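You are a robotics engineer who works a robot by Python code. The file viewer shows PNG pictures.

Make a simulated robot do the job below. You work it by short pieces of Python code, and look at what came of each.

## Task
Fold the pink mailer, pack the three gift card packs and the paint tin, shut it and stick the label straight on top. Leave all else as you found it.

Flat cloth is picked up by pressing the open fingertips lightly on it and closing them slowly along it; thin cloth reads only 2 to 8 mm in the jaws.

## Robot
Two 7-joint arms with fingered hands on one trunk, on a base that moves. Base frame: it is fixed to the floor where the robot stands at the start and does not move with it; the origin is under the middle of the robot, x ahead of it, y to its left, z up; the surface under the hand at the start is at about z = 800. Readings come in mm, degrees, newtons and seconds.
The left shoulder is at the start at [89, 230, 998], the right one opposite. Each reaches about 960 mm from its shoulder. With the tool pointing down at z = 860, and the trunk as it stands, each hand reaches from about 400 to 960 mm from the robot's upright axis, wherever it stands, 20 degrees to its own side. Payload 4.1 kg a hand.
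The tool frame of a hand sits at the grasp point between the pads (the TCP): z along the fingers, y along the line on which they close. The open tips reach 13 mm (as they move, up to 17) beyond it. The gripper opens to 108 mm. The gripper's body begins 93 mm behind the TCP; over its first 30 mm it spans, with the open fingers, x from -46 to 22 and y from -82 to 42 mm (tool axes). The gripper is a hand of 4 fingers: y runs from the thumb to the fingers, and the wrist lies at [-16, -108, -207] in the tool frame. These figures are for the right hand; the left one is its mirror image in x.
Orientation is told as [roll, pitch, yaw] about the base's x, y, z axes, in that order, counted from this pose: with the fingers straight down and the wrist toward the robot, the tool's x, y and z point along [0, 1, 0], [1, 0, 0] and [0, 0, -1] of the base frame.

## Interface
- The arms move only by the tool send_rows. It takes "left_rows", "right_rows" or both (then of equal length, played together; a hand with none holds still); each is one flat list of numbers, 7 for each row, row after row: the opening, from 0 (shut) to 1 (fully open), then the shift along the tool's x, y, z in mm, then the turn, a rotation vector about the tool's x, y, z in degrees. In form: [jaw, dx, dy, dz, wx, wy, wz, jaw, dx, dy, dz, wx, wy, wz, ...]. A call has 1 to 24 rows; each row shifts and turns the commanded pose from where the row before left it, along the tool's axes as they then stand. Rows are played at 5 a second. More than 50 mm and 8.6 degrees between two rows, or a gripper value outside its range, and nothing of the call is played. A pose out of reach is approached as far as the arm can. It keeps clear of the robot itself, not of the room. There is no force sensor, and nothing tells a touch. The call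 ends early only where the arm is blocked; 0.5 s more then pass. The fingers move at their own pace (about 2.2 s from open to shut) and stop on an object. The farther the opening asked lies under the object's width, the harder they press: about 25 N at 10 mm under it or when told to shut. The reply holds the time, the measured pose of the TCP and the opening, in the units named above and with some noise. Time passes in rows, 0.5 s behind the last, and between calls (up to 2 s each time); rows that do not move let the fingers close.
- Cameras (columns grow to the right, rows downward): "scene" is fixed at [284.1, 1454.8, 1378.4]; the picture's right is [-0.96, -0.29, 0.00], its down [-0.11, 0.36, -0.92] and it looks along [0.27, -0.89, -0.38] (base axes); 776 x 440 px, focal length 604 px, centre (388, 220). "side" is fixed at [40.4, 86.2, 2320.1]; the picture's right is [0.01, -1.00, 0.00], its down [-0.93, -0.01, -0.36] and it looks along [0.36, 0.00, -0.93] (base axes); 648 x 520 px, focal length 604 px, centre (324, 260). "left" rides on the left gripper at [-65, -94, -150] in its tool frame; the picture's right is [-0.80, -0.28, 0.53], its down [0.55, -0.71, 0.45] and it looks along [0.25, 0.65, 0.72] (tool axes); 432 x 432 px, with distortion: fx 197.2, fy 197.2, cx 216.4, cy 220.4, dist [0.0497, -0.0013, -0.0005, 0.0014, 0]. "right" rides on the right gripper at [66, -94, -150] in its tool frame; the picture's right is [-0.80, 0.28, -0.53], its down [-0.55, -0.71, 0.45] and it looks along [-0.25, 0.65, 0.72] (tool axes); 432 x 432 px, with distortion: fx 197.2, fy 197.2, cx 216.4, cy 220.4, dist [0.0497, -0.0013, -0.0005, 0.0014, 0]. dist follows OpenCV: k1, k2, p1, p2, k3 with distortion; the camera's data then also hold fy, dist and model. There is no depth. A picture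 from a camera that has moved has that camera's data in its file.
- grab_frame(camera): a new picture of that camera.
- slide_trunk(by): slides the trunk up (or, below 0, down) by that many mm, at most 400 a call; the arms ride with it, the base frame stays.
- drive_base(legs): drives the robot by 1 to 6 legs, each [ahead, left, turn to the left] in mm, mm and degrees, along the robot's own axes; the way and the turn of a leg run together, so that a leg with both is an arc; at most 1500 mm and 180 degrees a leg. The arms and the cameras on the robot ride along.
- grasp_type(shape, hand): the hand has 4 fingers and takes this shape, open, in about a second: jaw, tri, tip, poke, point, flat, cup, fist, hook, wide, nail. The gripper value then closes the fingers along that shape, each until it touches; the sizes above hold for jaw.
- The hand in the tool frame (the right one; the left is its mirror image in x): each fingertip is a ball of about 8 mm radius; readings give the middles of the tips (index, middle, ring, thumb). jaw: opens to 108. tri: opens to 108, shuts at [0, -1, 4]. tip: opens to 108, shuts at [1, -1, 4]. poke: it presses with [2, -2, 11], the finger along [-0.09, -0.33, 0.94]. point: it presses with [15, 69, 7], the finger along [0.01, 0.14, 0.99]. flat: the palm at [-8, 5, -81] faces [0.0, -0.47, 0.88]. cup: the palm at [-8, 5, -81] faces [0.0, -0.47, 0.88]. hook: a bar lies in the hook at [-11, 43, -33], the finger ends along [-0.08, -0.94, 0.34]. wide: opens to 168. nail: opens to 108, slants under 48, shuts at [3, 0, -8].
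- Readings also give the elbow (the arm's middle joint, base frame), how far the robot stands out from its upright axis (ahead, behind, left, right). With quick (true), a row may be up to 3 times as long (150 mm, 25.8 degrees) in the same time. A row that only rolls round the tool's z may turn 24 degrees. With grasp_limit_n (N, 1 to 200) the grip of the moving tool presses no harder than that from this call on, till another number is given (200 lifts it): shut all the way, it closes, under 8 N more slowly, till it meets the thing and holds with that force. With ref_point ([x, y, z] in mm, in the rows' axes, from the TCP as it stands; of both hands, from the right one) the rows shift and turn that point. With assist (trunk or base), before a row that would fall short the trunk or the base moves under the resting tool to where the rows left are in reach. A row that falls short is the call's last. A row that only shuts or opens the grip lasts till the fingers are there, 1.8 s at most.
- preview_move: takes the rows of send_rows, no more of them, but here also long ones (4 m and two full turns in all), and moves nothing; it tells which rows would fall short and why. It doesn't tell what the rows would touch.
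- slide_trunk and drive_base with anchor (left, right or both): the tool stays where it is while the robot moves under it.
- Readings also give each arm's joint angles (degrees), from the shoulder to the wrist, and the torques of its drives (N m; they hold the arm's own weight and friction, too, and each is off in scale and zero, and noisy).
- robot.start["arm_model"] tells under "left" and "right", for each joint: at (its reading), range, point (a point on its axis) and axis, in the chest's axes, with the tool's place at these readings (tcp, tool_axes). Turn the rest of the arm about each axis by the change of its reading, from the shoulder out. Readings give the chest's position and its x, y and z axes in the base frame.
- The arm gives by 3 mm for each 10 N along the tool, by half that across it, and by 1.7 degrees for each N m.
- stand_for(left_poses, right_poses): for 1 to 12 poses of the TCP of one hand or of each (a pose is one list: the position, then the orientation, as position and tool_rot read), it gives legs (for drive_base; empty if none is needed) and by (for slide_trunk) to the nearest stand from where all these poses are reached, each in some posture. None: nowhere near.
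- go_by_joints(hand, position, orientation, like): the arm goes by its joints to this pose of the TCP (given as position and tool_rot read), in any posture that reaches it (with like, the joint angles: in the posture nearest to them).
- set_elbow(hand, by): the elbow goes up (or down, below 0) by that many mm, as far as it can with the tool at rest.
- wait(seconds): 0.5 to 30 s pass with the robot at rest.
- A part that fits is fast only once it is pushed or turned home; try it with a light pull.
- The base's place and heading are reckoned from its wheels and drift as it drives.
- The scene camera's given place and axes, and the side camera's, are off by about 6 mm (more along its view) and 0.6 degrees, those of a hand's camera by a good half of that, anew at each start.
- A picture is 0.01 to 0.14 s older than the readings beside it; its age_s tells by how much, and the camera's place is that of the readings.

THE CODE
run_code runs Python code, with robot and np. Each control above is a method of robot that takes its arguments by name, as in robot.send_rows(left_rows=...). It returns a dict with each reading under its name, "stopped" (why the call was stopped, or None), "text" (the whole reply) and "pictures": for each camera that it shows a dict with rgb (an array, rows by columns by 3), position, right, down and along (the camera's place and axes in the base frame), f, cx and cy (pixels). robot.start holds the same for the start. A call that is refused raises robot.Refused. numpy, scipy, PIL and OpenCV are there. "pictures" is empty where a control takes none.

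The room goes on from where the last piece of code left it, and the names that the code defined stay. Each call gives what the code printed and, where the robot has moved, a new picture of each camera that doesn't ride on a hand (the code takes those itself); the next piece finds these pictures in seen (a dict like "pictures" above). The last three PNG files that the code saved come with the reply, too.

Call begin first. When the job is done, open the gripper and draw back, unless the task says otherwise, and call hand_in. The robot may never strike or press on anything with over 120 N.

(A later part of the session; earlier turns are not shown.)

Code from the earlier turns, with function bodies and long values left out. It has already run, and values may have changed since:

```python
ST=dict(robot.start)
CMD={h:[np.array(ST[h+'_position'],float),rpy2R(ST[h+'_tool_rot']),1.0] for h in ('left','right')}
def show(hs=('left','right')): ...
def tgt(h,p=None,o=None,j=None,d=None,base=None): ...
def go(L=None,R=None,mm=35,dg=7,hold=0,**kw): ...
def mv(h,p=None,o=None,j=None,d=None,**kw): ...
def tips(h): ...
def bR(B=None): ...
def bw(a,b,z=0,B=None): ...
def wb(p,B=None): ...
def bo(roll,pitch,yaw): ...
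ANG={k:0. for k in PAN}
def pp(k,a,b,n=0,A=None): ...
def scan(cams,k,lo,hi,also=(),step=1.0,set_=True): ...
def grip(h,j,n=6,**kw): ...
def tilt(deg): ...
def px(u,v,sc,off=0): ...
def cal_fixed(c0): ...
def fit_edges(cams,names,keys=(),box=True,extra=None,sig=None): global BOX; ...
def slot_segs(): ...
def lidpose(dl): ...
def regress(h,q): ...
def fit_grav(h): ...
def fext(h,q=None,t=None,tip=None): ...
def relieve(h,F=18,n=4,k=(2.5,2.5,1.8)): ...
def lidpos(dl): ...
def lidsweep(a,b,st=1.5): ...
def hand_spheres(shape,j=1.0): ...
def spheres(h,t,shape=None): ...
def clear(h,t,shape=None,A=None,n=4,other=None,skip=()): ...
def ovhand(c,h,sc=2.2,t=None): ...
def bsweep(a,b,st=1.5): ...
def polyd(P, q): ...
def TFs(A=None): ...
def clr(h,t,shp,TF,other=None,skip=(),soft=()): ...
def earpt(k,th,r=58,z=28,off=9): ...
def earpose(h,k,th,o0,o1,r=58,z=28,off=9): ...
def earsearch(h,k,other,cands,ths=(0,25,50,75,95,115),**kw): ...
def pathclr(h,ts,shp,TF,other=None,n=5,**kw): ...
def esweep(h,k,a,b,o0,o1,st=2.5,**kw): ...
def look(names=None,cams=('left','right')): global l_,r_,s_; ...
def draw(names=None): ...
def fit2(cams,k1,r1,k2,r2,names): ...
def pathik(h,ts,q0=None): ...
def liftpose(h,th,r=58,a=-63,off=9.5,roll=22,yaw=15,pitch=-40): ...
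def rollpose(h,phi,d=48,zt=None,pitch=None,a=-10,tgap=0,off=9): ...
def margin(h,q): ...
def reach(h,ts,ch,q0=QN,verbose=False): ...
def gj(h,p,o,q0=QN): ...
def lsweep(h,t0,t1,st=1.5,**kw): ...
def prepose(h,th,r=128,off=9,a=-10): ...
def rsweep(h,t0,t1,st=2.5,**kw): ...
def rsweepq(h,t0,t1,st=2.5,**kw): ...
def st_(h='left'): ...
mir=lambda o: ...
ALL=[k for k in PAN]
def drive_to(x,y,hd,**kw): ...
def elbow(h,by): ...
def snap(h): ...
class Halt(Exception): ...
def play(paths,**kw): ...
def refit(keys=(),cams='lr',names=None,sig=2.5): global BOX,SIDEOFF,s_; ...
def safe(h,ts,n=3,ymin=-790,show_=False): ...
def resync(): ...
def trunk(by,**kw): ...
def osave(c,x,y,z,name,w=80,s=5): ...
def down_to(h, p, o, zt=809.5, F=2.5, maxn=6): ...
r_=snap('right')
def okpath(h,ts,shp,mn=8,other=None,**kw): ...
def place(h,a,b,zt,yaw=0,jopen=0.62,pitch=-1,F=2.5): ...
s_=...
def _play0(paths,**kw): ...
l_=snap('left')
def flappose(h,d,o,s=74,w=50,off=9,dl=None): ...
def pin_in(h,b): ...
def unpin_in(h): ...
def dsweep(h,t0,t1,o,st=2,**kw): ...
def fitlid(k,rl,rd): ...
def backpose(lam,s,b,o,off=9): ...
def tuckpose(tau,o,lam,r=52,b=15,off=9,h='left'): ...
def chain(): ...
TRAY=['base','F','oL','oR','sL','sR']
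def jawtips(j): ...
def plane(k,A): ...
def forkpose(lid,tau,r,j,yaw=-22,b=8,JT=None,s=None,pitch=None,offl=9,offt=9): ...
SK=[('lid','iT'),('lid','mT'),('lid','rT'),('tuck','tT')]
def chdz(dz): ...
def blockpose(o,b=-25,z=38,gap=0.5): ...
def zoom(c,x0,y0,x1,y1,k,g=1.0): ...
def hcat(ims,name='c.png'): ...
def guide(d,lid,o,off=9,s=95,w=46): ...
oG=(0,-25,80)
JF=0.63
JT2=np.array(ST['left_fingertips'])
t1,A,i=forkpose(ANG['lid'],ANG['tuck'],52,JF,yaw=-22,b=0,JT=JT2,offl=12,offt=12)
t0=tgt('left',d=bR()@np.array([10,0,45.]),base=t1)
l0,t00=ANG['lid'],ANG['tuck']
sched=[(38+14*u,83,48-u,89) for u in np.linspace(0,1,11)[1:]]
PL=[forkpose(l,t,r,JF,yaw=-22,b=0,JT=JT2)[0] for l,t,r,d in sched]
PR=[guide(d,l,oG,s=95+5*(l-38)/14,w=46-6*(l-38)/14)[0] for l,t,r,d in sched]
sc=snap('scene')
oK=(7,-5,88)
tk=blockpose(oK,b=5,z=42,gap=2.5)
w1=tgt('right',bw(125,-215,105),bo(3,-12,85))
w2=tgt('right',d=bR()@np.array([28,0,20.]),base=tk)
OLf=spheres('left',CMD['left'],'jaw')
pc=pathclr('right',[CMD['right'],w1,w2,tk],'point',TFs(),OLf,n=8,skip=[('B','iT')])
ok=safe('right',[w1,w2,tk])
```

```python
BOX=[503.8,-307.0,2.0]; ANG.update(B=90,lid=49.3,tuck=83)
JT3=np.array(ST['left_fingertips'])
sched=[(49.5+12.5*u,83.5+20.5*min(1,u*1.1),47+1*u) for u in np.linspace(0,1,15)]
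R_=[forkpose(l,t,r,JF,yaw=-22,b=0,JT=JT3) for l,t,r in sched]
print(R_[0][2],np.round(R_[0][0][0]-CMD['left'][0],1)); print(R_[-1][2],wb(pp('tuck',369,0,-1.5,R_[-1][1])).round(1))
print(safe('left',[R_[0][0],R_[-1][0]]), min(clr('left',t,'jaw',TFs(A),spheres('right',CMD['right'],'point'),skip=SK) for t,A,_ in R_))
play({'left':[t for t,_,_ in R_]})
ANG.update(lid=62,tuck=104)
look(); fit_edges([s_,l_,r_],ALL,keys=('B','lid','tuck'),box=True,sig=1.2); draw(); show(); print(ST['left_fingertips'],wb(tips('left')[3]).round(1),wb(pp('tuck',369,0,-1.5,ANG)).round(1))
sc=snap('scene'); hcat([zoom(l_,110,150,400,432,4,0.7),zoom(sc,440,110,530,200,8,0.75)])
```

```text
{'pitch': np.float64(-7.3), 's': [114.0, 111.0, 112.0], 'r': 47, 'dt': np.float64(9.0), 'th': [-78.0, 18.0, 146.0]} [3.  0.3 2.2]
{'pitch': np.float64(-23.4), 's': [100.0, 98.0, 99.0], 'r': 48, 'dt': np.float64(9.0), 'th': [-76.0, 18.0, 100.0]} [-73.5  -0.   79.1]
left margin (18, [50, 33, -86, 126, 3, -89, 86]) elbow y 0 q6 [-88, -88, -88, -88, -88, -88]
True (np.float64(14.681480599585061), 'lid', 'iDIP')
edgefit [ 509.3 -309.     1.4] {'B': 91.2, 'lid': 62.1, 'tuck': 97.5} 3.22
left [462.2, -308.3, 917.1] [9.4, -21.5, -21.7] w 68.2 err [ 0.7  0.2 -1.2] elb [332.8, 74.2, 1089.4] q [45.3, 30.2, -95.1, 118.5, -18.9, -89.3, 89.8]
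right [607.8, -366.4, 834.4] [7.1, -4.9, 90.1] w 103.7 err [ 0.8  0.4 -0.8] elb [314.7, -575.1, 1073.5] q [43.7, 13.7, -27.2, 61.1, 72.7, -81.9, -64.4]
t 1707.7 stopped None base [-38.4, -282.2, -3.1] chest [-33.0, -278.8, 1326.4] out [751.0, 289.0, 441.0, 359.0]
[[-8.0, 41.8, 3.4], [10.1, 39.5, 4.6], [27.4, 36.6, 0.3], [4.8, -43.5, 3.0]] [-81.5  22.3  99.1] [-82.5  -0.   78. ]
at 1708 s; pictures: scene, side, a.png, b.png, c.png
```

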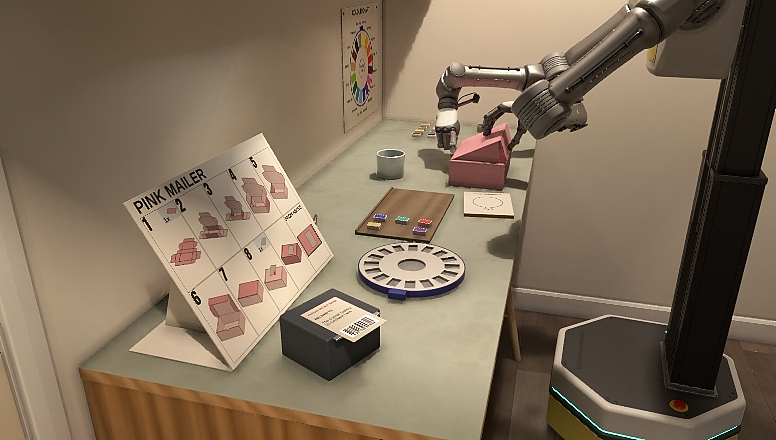

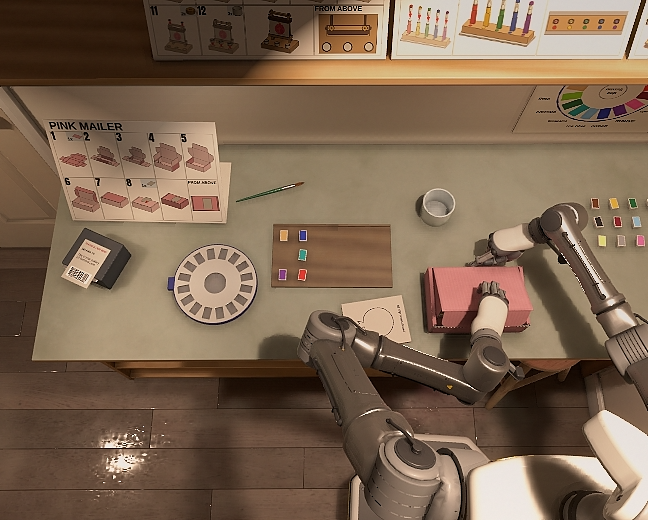

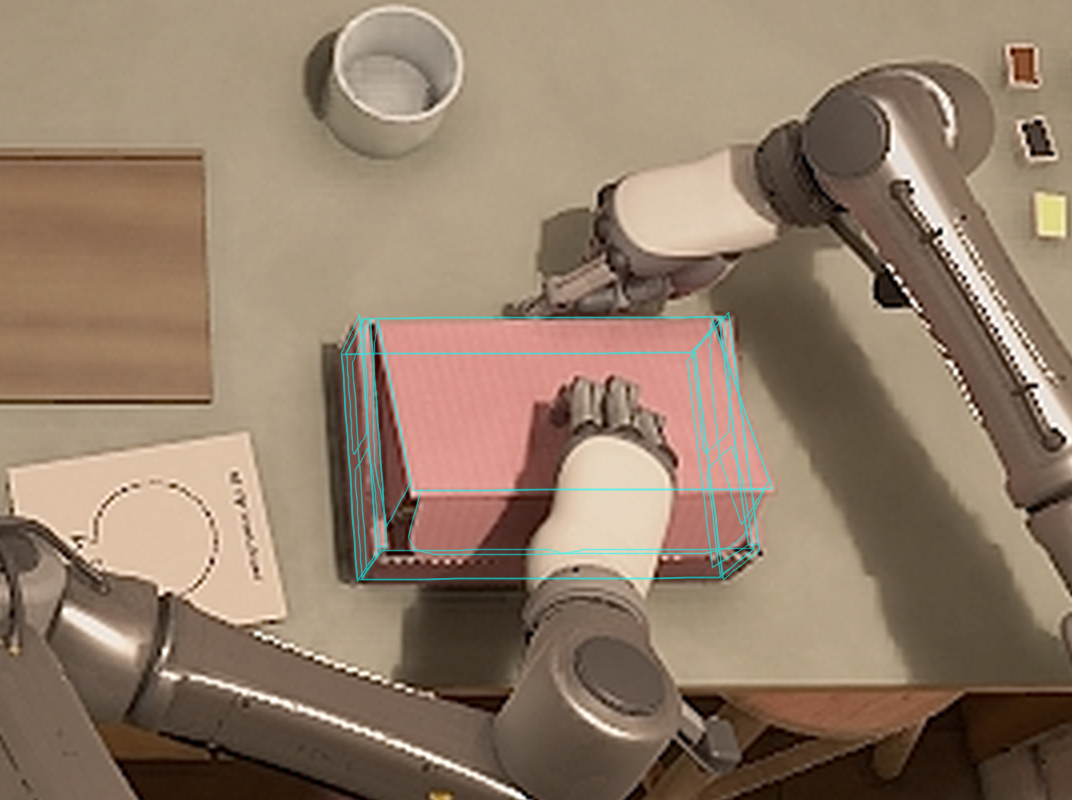

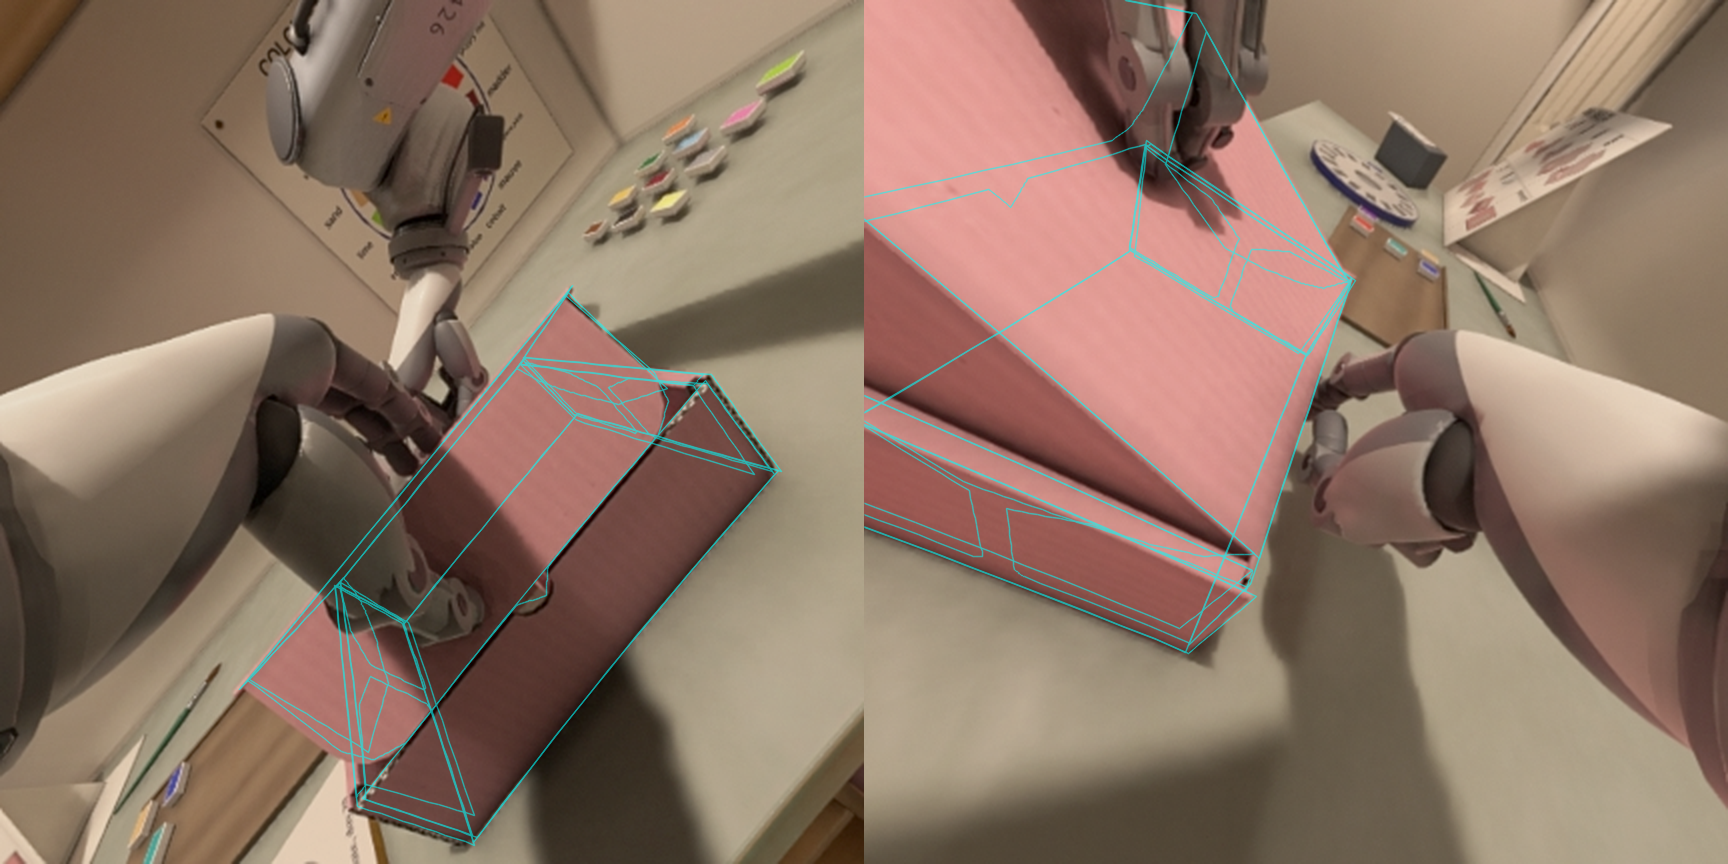

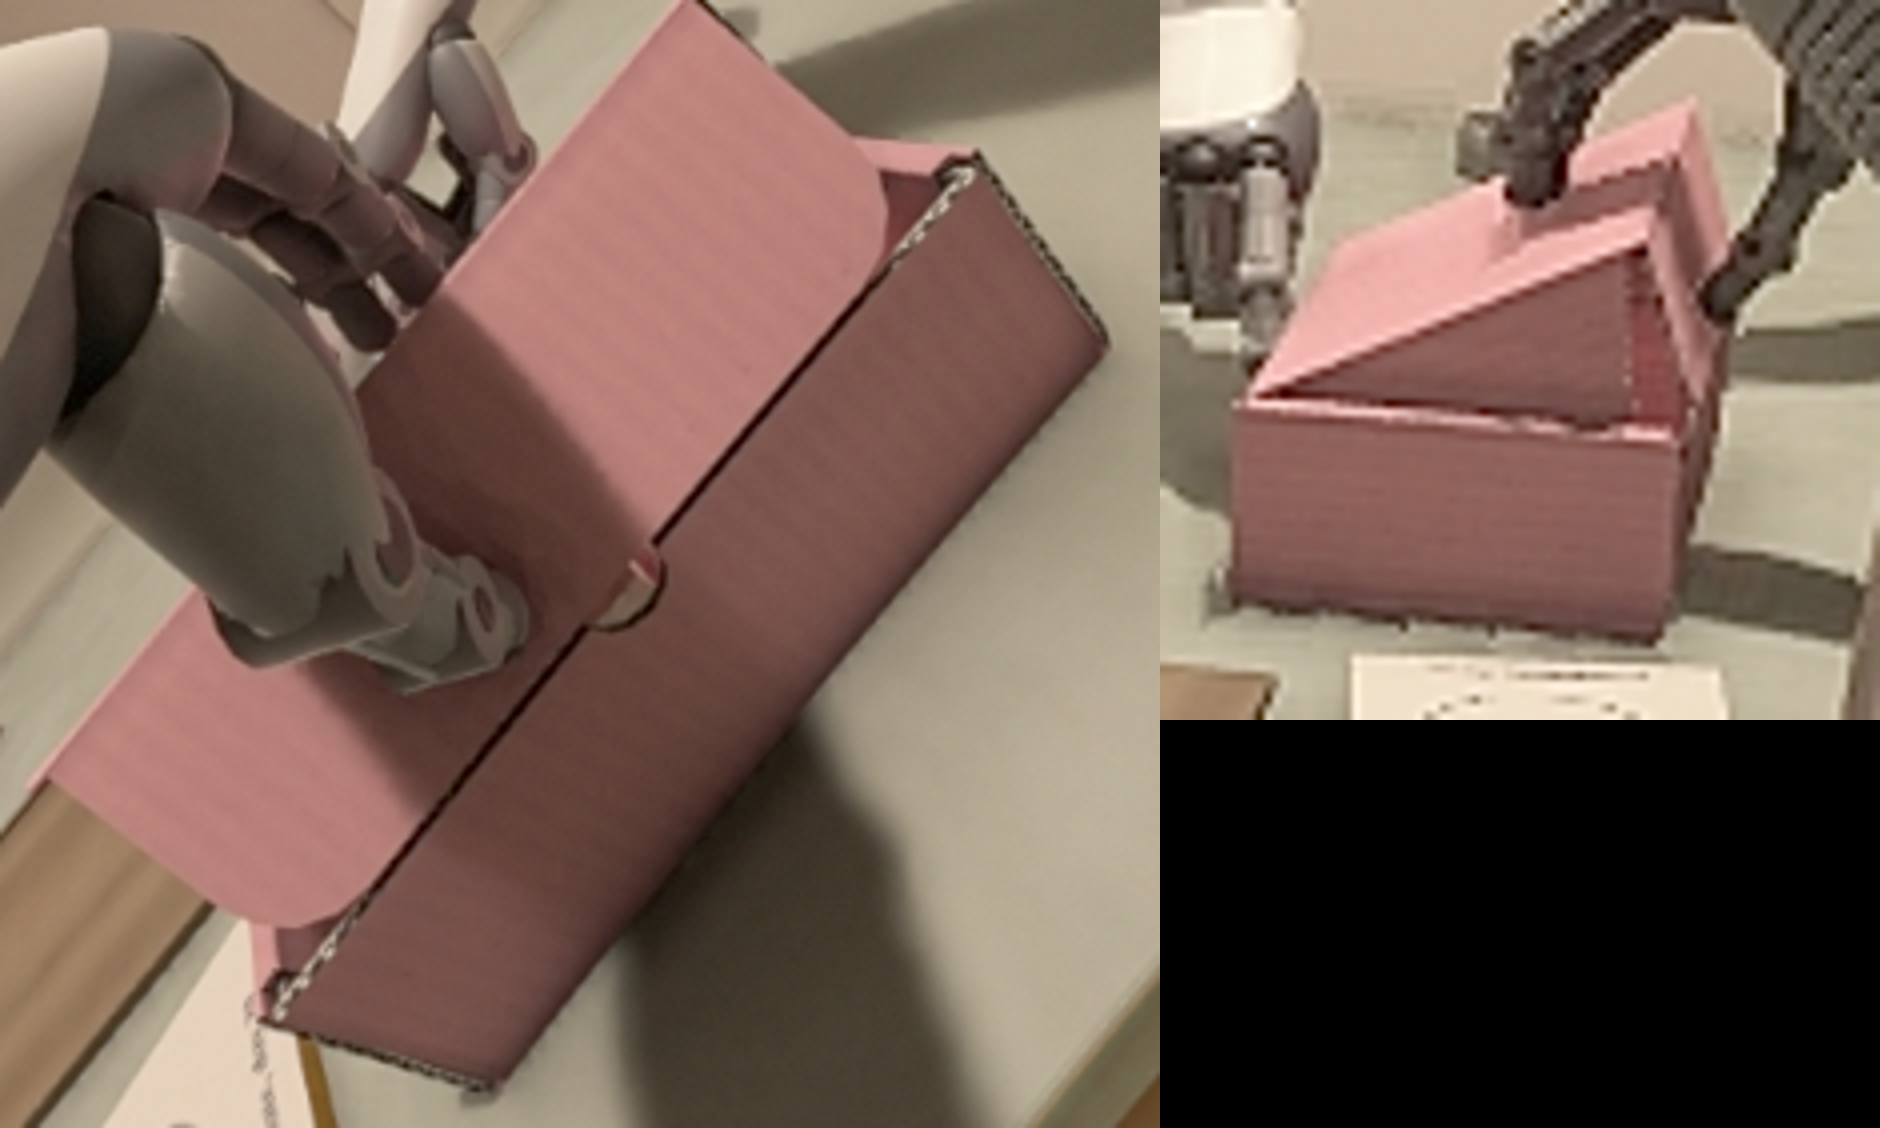

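```python
mv('left',d=bR()@np.array([7,0,0.5]),mm=2)
look(); ANG.update(tuck=104,lid=61); fit_edges([s_,l_,r_],ALL,keys=('B','lid','tuck'),box=True,sig=1.2); draw(); show(); print(ST['left_fingertips'],wb(tips('left')[3]).round(1),wb(pp('tuck',369,0,-1.5,ANG)).round(1))
sc=snap('scene'); hcat([zoom(l_,110,150,400,432,4,0.7),zoom(sc,440,110,530,200,8,0.75)])
```

```text
edgefit [ 508.4 -307.9    1.4] {'B': 90.5, 'lid': 62.0, 'tuck': 100.5} 3.46
left [467.1, -308.5, 918.7] [9.0, -21.6, -21.9] w 69.5 err [-1.4 -0.2 -0.1] elb [337.7, 75.4, 1094.5] q [45.6, 30.7, -94.5, 118.4, -18.5, -87.9, 89.7]
right [607.9, -366.6, 834.5] [7.1, -4.9, 90.1] w 103.7 err [ 0.9  0.2 -0.7] elb [315.4, -576.7, 1077.7] q [43.7, 13.7, -27.2, 61.2, 72.7, -81.9, -64.3]
t 1709.0 stopped None base [-38.4, -282.2, -3.1] chest [-33.0, -279.1, 1326.4] out [751.0, 289.0, 444.0, 360.0]
[[-8.0, 41.8, 3.4], [10.4, 40.7, 3.3], [26.9, 42.0, 0.3], [3.8, -43.5, 2.7]] [-76.1  19.9 100.8] [-78.1   0.   79.2]
at 1709 s; pictures: scene, side, a.png, b.png, c.png
```

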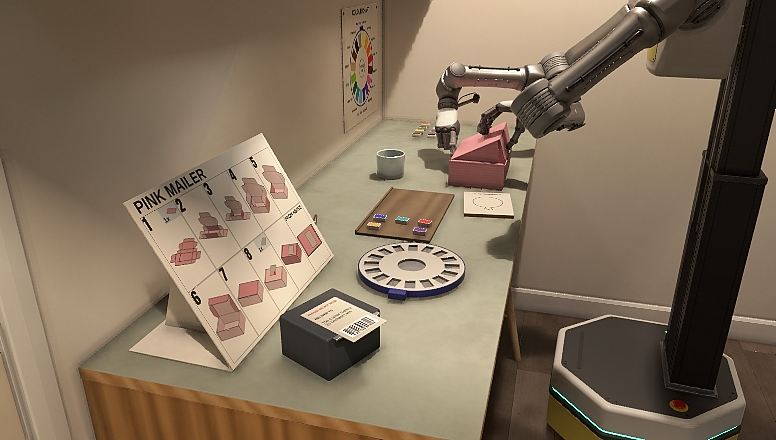

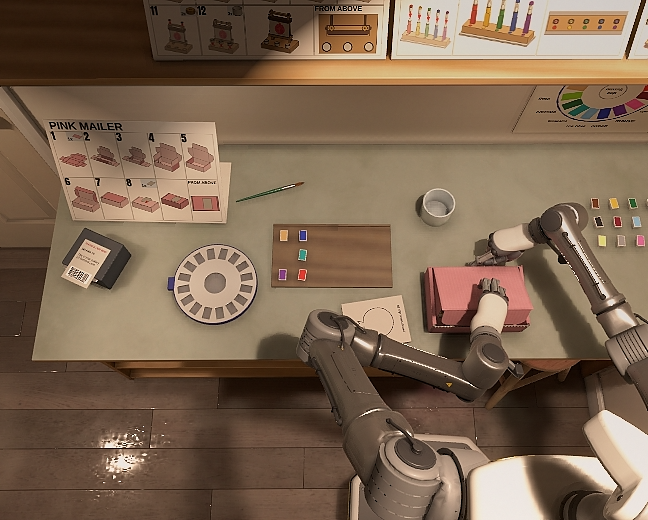

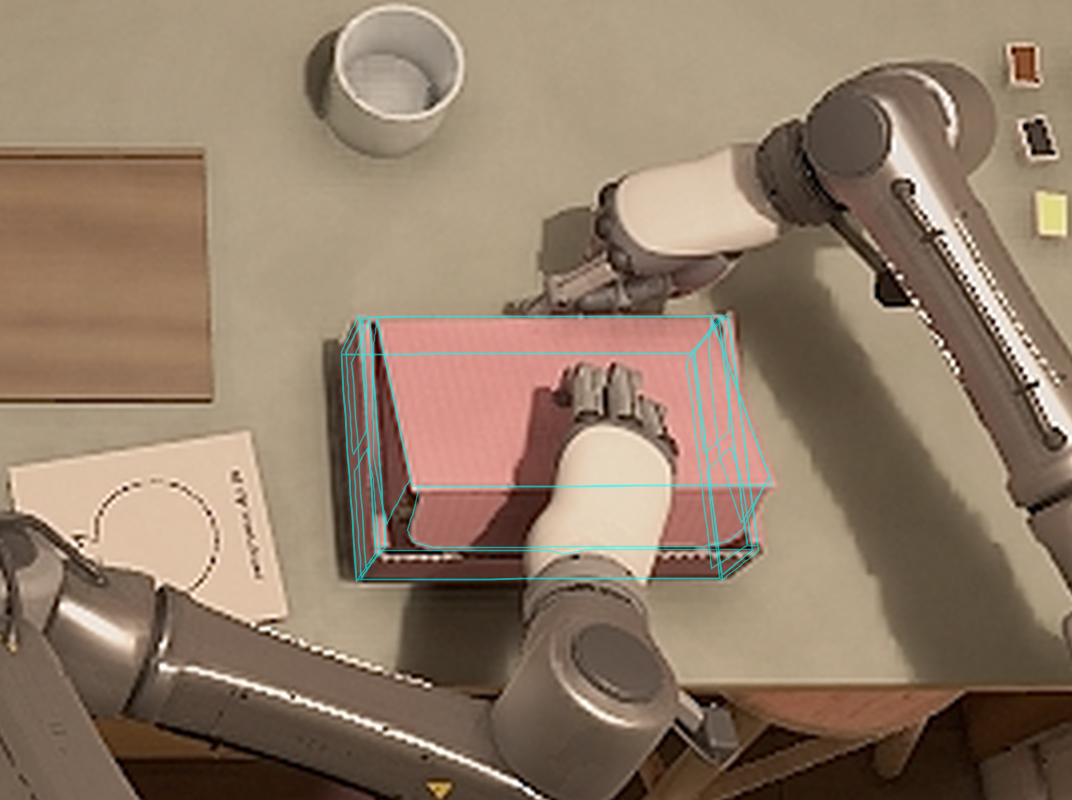

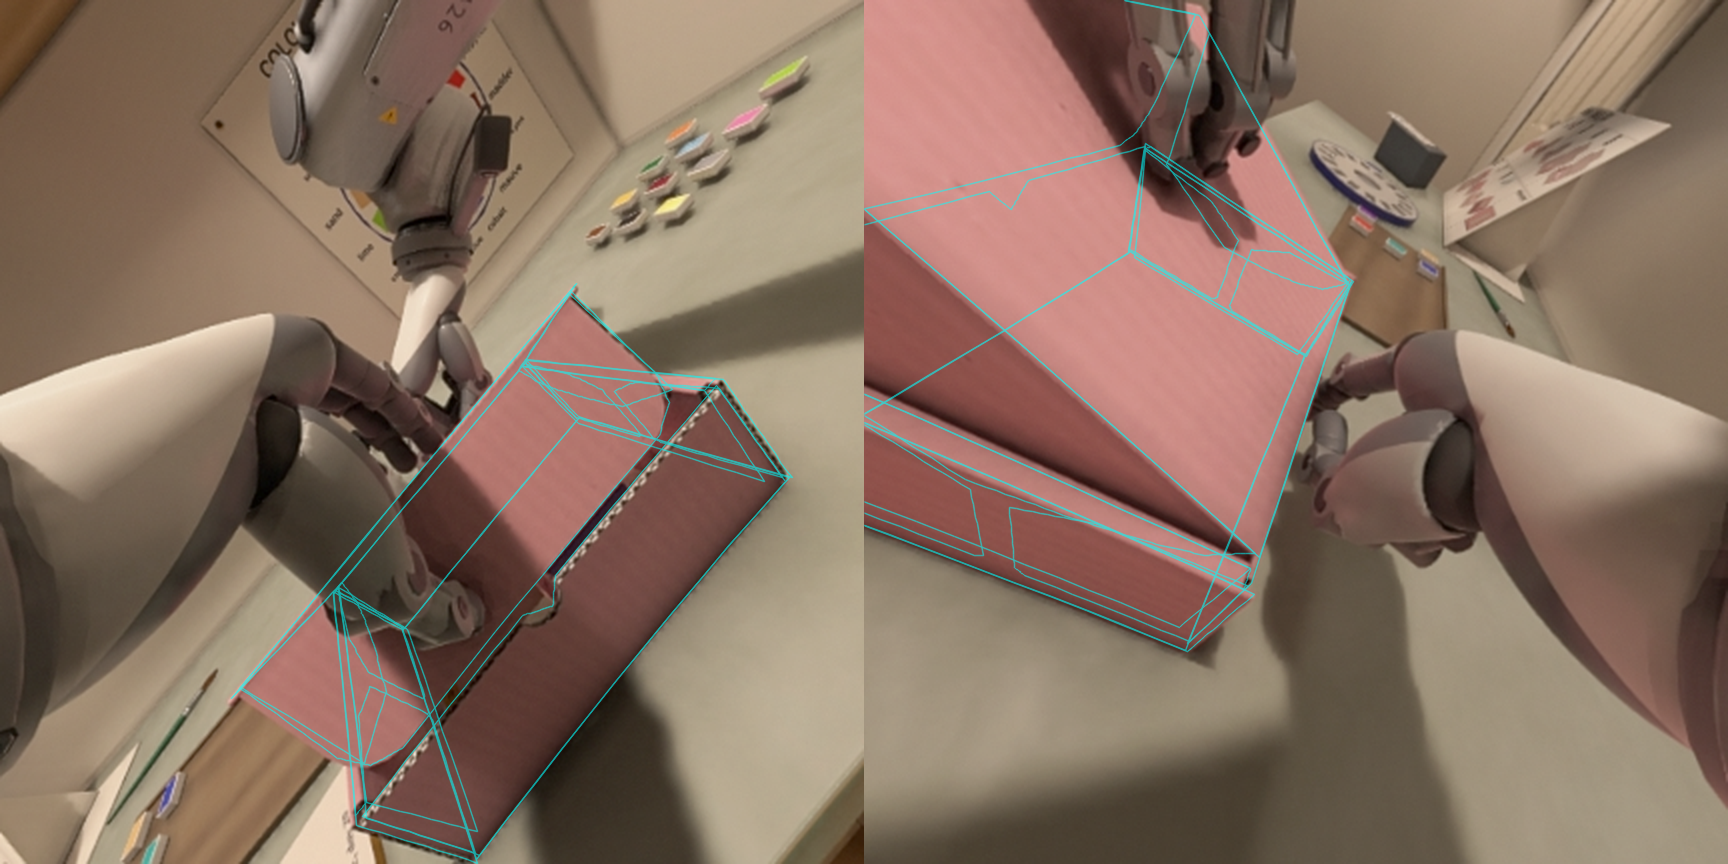

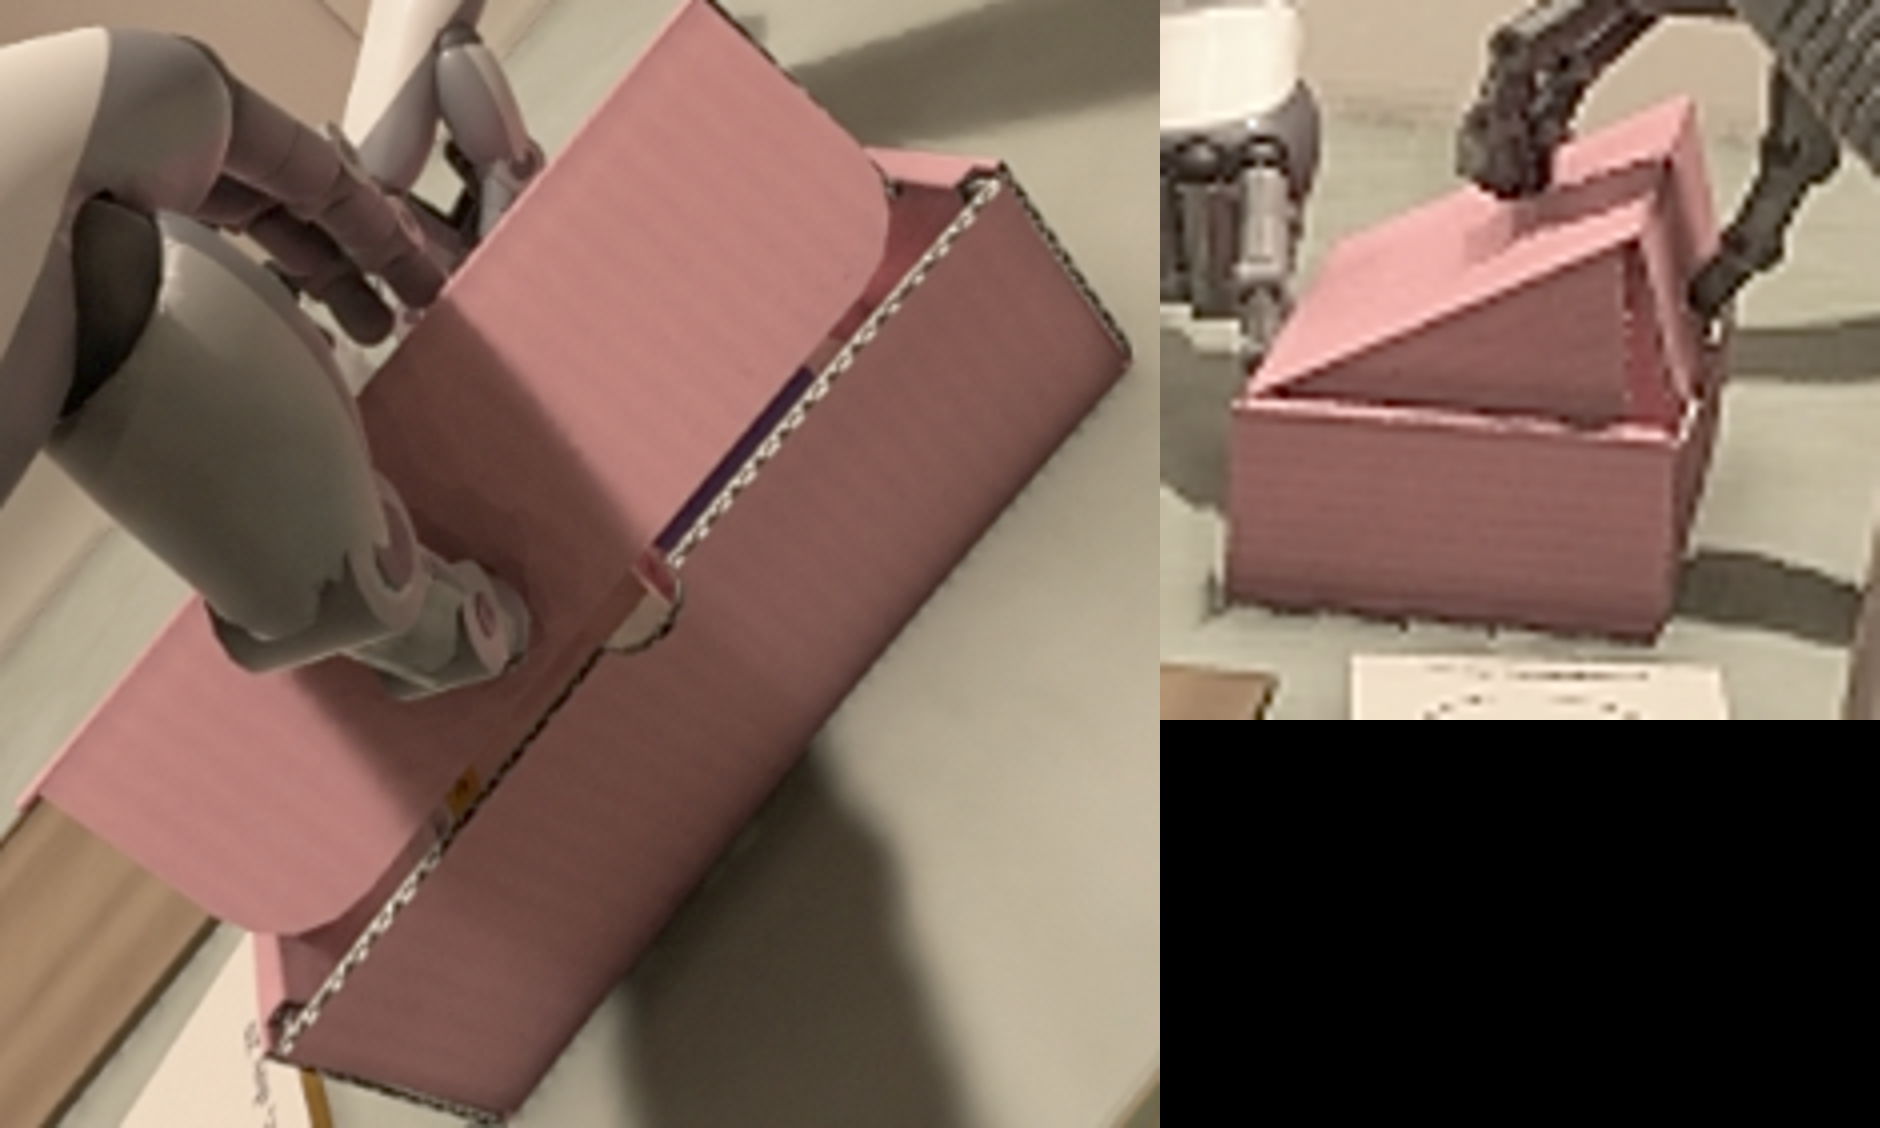

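```python
JT4=np.array(ST['left_fingertips']); T=tips('left')
ol,ul,nl=plane('lid',ANG); ot,ut,nt=plane('tuck',ANG)
offl=float(((T[:3]-ol)@nl).min()); offt=float((T[3]-ot)@nt); r0=float((T[3]-ot)@ut); print(offl,offt,r0)
sched=[(62,100.5+3.7*u,r0) for u in (0.33,0.66,1,1)]+[(62+4*u,104.2,r0-3*u) for u in np.linspace(0,1,6)[1:]]+[(66+4*u,104.2-2.5*u,r0-3-6*u) for u in np.linspace(0,1,5)[1:]]
R_=[forkpose(l,t,r,JF,yaw=-22,b=0,JT=JT4,offl=offl,offt=offt) for l,t,r in sched]
for k in (0,3,8,12): print(R_[k][2],np.round(R_[k][0][0]-CMD['left'][0],1),wb(pp('tuck',369,0,-1.5,R_[k][1])).round(1))
play({'left':[t for t,_,_ in R_]})
ANG.update(lid=70,tuck=101.7)
look(); fit_edges([s_,l_,r_],ALL,keys=('B','lid','tuck'),box=True,sig=1.2); draw(); show(); print(ST['left_fingertips'],wb(tips('left')[3]).round(1),wb(pp('tuck',369,0,-1.5,ANG)).round(1))
sc=snap('scene'); hcat([zoom(l_,110,150,400,432,4,0.7),zoom(sc,440,110,530,200,8,0.75)])
```

```text
10.664176959965012 5.939198690657878 46.76760583515481
{'pitch': np.float64(-23.6), 's': [99.0, 96.0, 93.0], 'r': 47, 'dt': np.float64(5.9), 'th': [-75.0, 20.0, 100.0]} [-0.7 -0.6 -0.4] [-76.7  -0.   78.7]
{'pitch': np.float64(-23.3), 's': [97.0, 93.0, 91.0], 'r': 47, 'dt': np.float64(5.9), 'th': [-73.0, 20.0, 100.0]} [ 1.3 -0.5 -1.3] [-73.9   0.   77.9]
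{'pitch': np.float64(-23.9), 's': [95.0, 91.0, 88.0], 'r': 44, 'dt': np.float64(5.9), 'th': [-74.0, 20.0, 92.0]} [ 0.2 -0.6 -8.5] [-73.8   0.   67.4]
{'pitch': np.float64(-21.9), 's': [92.0, 88.0, 84.0], 'r': 38, 'dt': np.float64(5.9), 'th': [-76.0, 20.0, 88.0]} [ -1.1  -0.6 -13.9] [-75.9   0.   57.3]
edgefit [ 509.1 -307.9    1.2] {'B': 90.5, 'lid': 66.2, 'tuck': 102.7} 3.48
left [467.7, -308.4, 907.4] [8.7, -20.7, -22.1] w 66.6 err [0.3 0.5 2.6] elb [333.9, 75.2, 1094.4] q [45.4, 30.8, -94.8, 116.9, -18.0, -85.9, 90.4]
right [608.1, -366.7, 834.5] [7.2, -5.0, 89.9] w 0.2 err [ 1.1  0.1 -0.7] elb [315.4, -576.7, 1077.7] q [43.7, 13.7, -27.1, 61.1, 72.7, -81.8, -64.3]
t 1711.9 stopped None base [-38.4, -282.2, -3.1] chest [-33.1, -278.9, 1326.5] out [751.0, 289.0, 445.0, 360.0]
[[-8.0, 41.8, 3.4], [10.4, 40.7, 3.3], [26.9, 42.0, 0.3], [4.1, -42.6, 2.4]] [-75.7  20.   90.7] [-75.6   0.   67.1]
at 1712 s; pictures: scene, side, a.png, b.png, c.png
```

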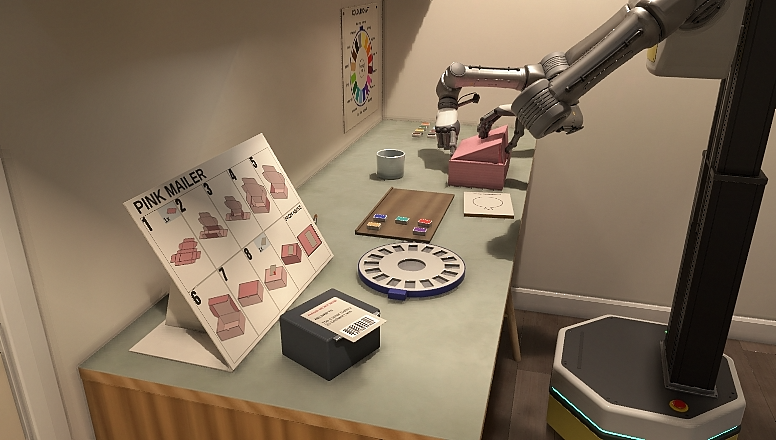

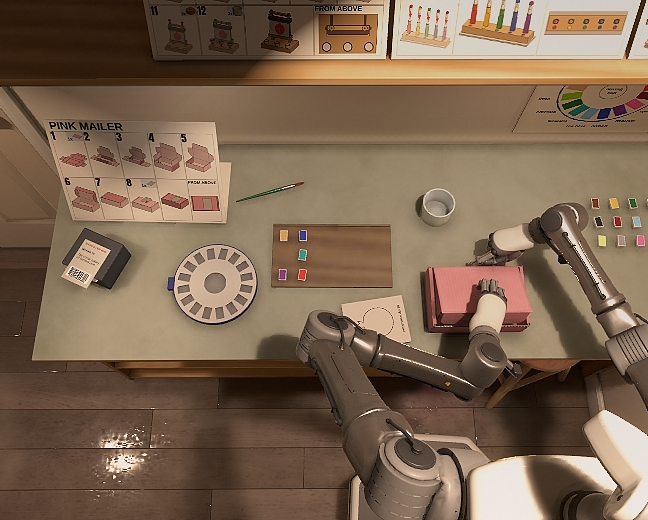

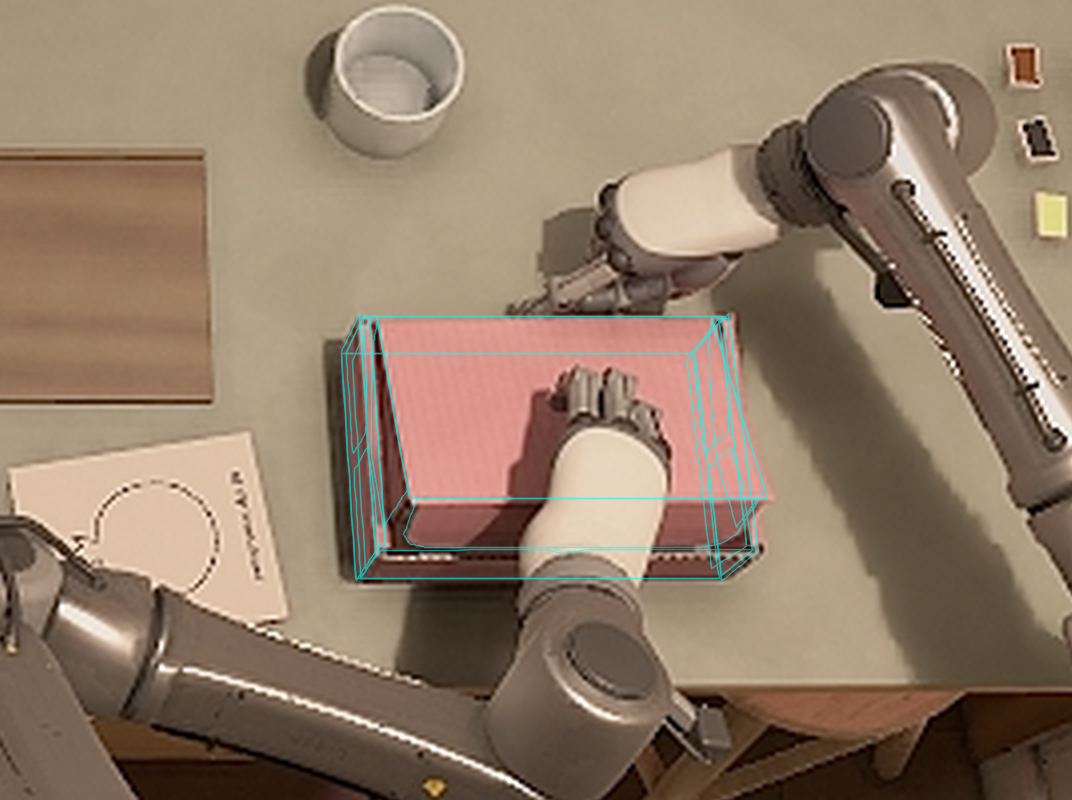

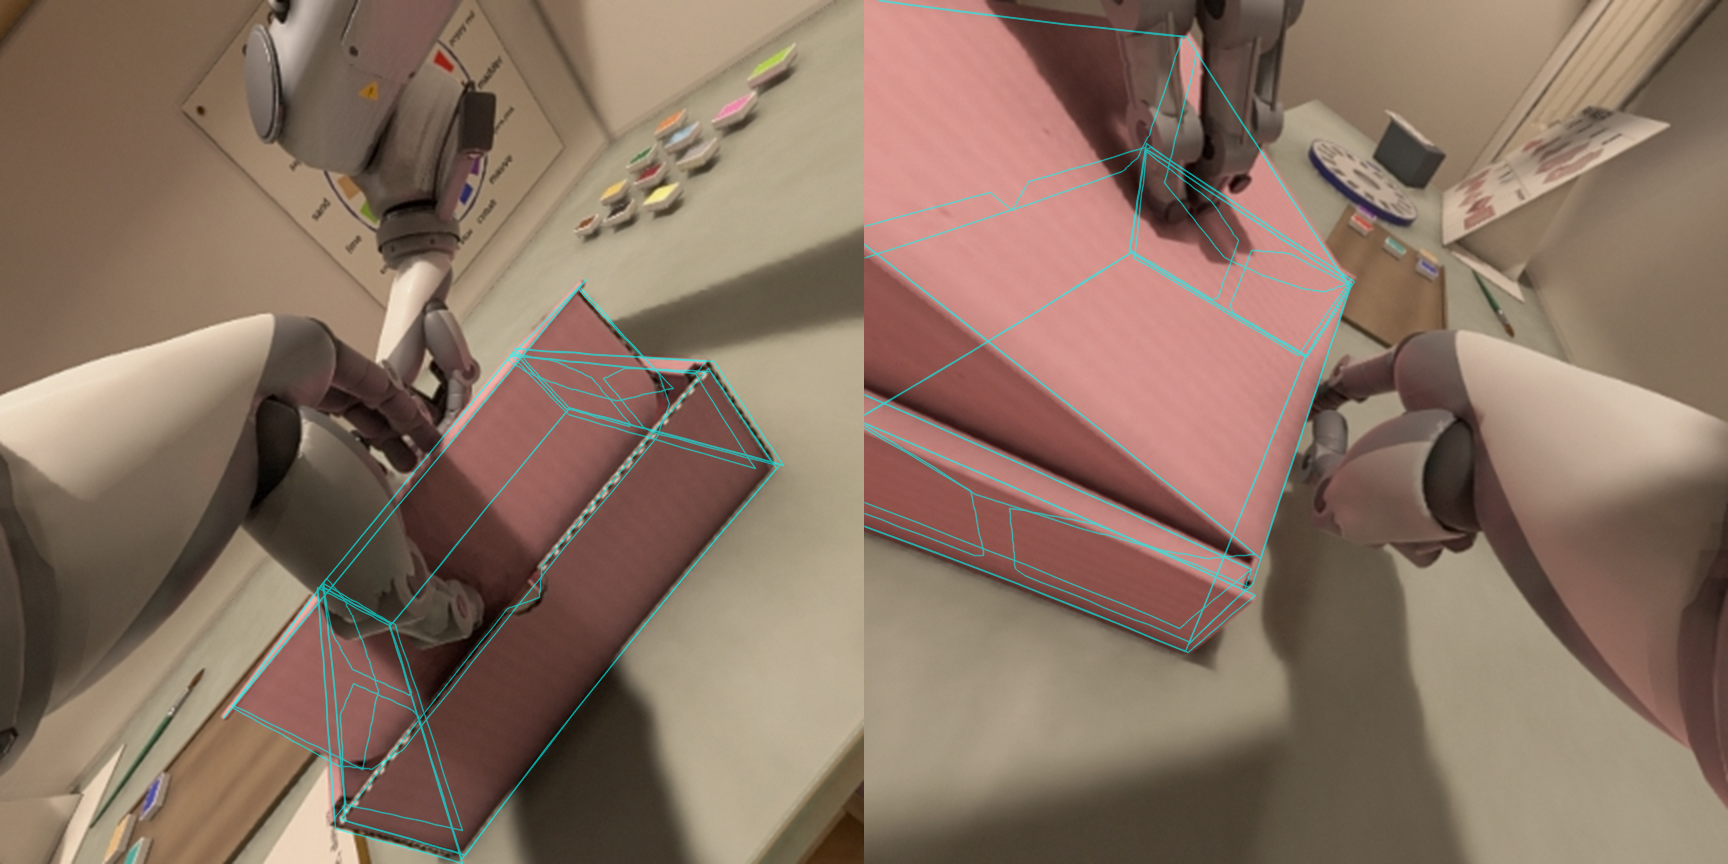

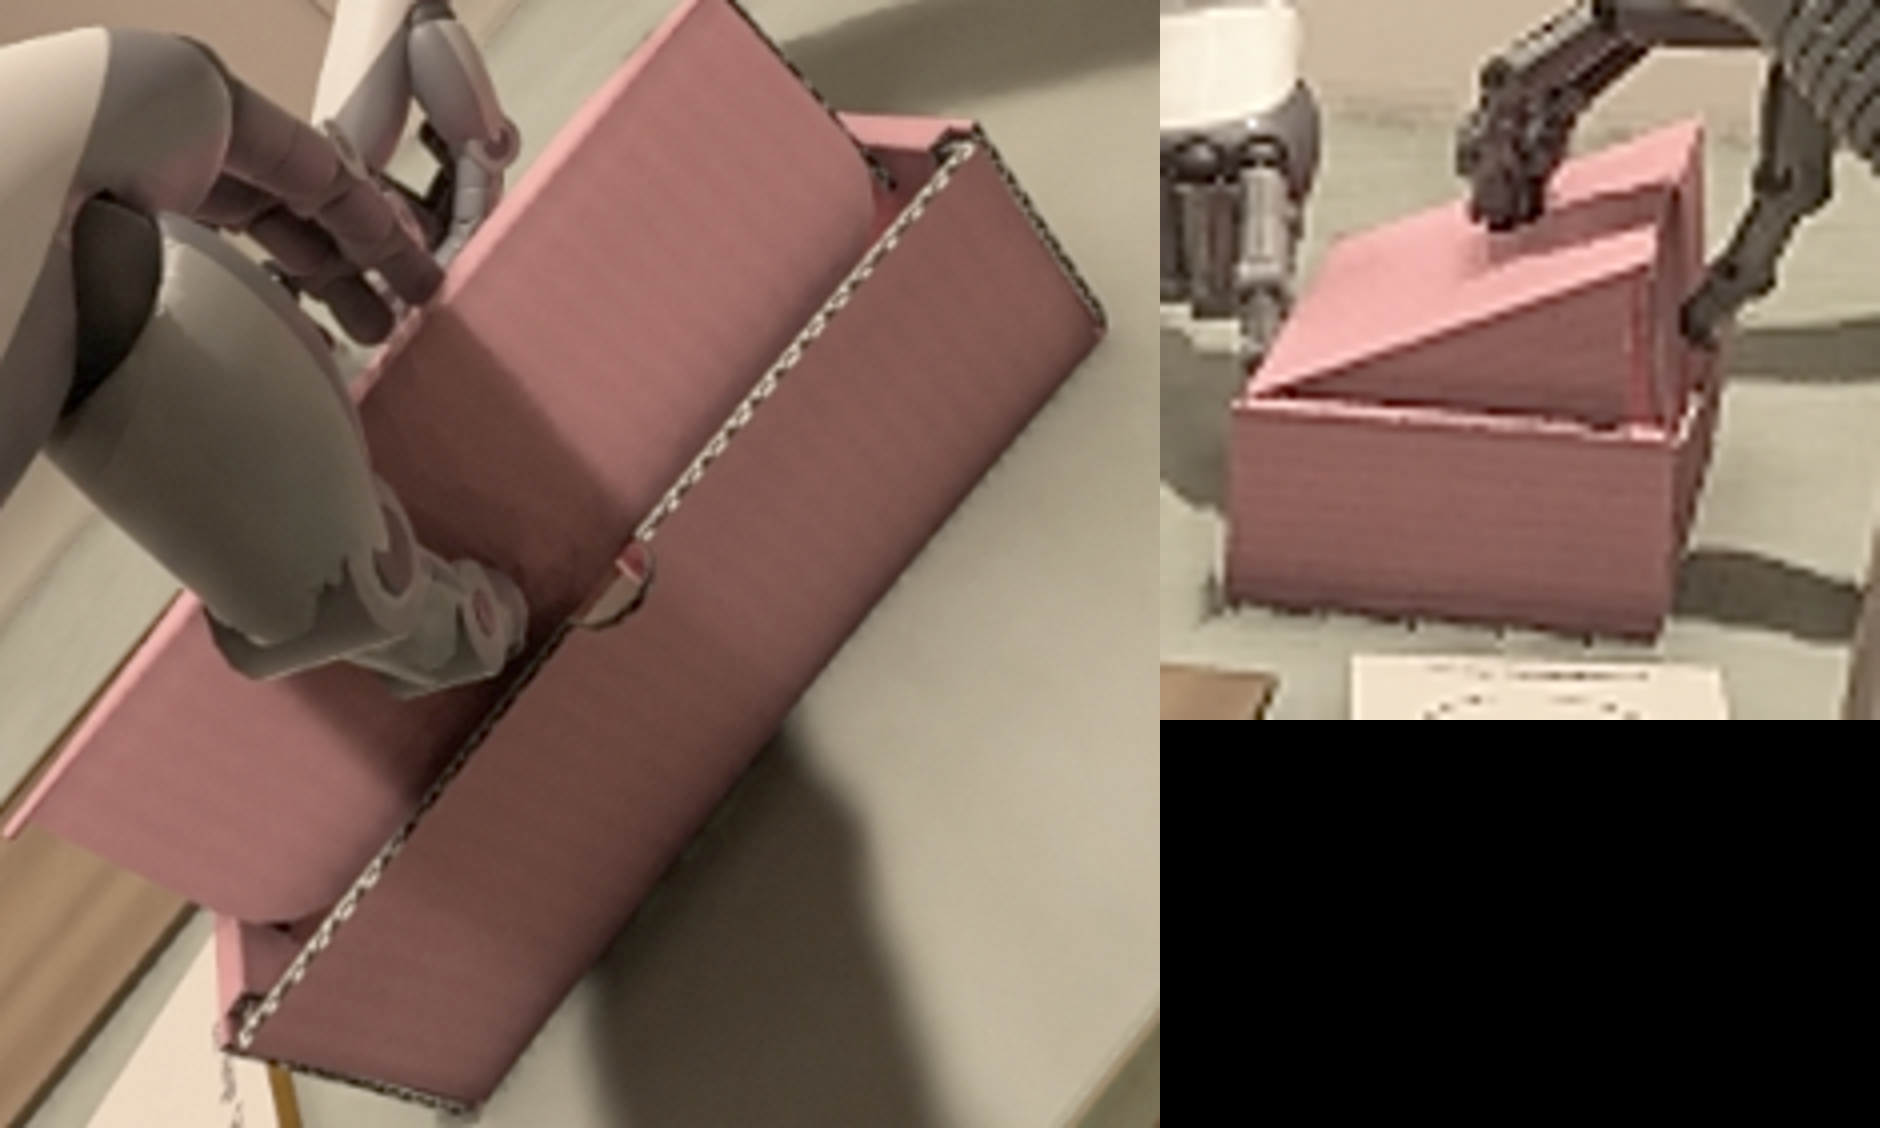

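```python
JT4=np.array(ST['left_fingertips']); T=tips('left'); ol,ul,nl=plane('lid',ANG); print(((T[:3]-ol)@nl).round(1),((T[:3]-ol)@ul).round(1))
sched=[(69+6*u,88+8*u,-21.9+11*u) for u in np.linspace(0,1,7)[1:]]+[(75+13*u,96+8*u,-11+13*u) for u in np.linspace(0,1,13)[1:]]
R_=[forkpose(l,102-(l-66)*0.55,0,JF,yaw=-22,b=0,JT=JT4,s=s,pitch=p,offl=9) for l,s,p in sched]
for k in (0,2,5,11,17): print(R_[k][2],np.round(R_[k][0][0]-CMD['left'][0],1))
print(safe('left',[R_[0][0],R_[-1][0]]), min(clr('left',t,'jaw',TFs(A),spheres('right',CMD['right'],'point'),skip=SK) for t,A,_ in R_))
play({'left':[t for t,_,_ in R_]}); go(L=CMD['left'])
ANG.update(lid=87,tuck=91)
look(); fit_edges([s_,l_,r_],TRAY+['lid'],keys=('lid',),box=True,sig=1.2); draw(); show(); print(ST['left_fingertips'],[wb(p).round(1) for p in tips('left')],fext('left',tip=0).round(1))
sc=snap('scene'); hcat([zoom(l_,110,120,420,432,3,0.7),zoom(sc,440,110,530,200,8,0.75)])
```

```text
[ 7.1 11.4 18.7] [94.1 90.2 87.2]
{'pitch': np.float64(-20.1), 's': [94.0, 89.0, 86.0], 'r': 37, 'dt': np.float64(7.1), 'th': [-78.0, 20.0, 90.0]} [-1.7  0.1  0. ]
{'pitch': np.float64(-16.4), 's': [97.0, 92.0, 88.0], 'r': 30, 'dt': np.float64(12.7), 'th': [-84.0, 20.0, 92.0]} [-6.5 -0.   0.2]
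{'pitch': np.float64(-10.9), 's': [101.0, 96.0, 91.0], 'r': 19, 'dt': np.float64(20.3), 'th': [-92.0, 20.0, 95.0]} [-13.1  -0.2  -0.1]
{'pitch': np.float64(-4.5), 's': [106.0, 100.0, 93.0], 'r': 4, 'dt': np.float64(27.7), 'th': [-100.0, 20.0, 93.0]} [-20.9  -0.3  -6.5]
{'pitch': np.float64(2.0), 's': [110.0, 104.0, 97.0], 'r': -11, 'dt': np.float64(33.1), 'th': [-107.0, 20.0, 90.0]} [-26.8  -0.5 -14.2]
left margin (23, [48, 33, -87, 121, 12, -81, 86]) elbow y 0 q6 [-85, -85, -85, -83, -82, -80]
True (np.float64(5.724386917450964), 'F', 'tT')
edgefit [ 505.4 -309.6    1. ] {'lid': 89.4} 6.02
left [442.6, -310.2, 889.7] [-0.7, 2.0, -20.4] w 69.9 err [ 2.  -0.9 -1. ] elb [347.4, 81.1, 1110.0] q [47.5, 32.5, -86.9, 121.0, 11.7, -81.4, 86.6]
right [607.7, -366.5, 834.3] [7.2, -5.0, 90.2] w 103.7 err [ 0.7  0.3 -0.9] elb [312.5, -576.4, 1074.2] q [43.7, 13.8, -27.2, 61.4, 72.7, -82.0, -64.3]
t 1717.0 stopped None base [-38.4, -282.2, -3.1] chest [-34.3, -278.2, 1324.9] out [751.0, 289.0, 448.0, 360.0]
[[-9.4, 42.4, 4.5], [10.1, 41.7, 4.2], [26.9, 42.0, 0.3], [4.4, -40.7, 3.1]] [array([-27. , -23.7,  83.8]), array([-20.5,  -5.3,  83.9]), array([-14. ,  10.2,  87.6]), array([-99.2,  19.5,  88. ])] [0.1 0.8 1.9]
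at 1717 s; pictures: scene, side, a.png, b.png, c.png
```

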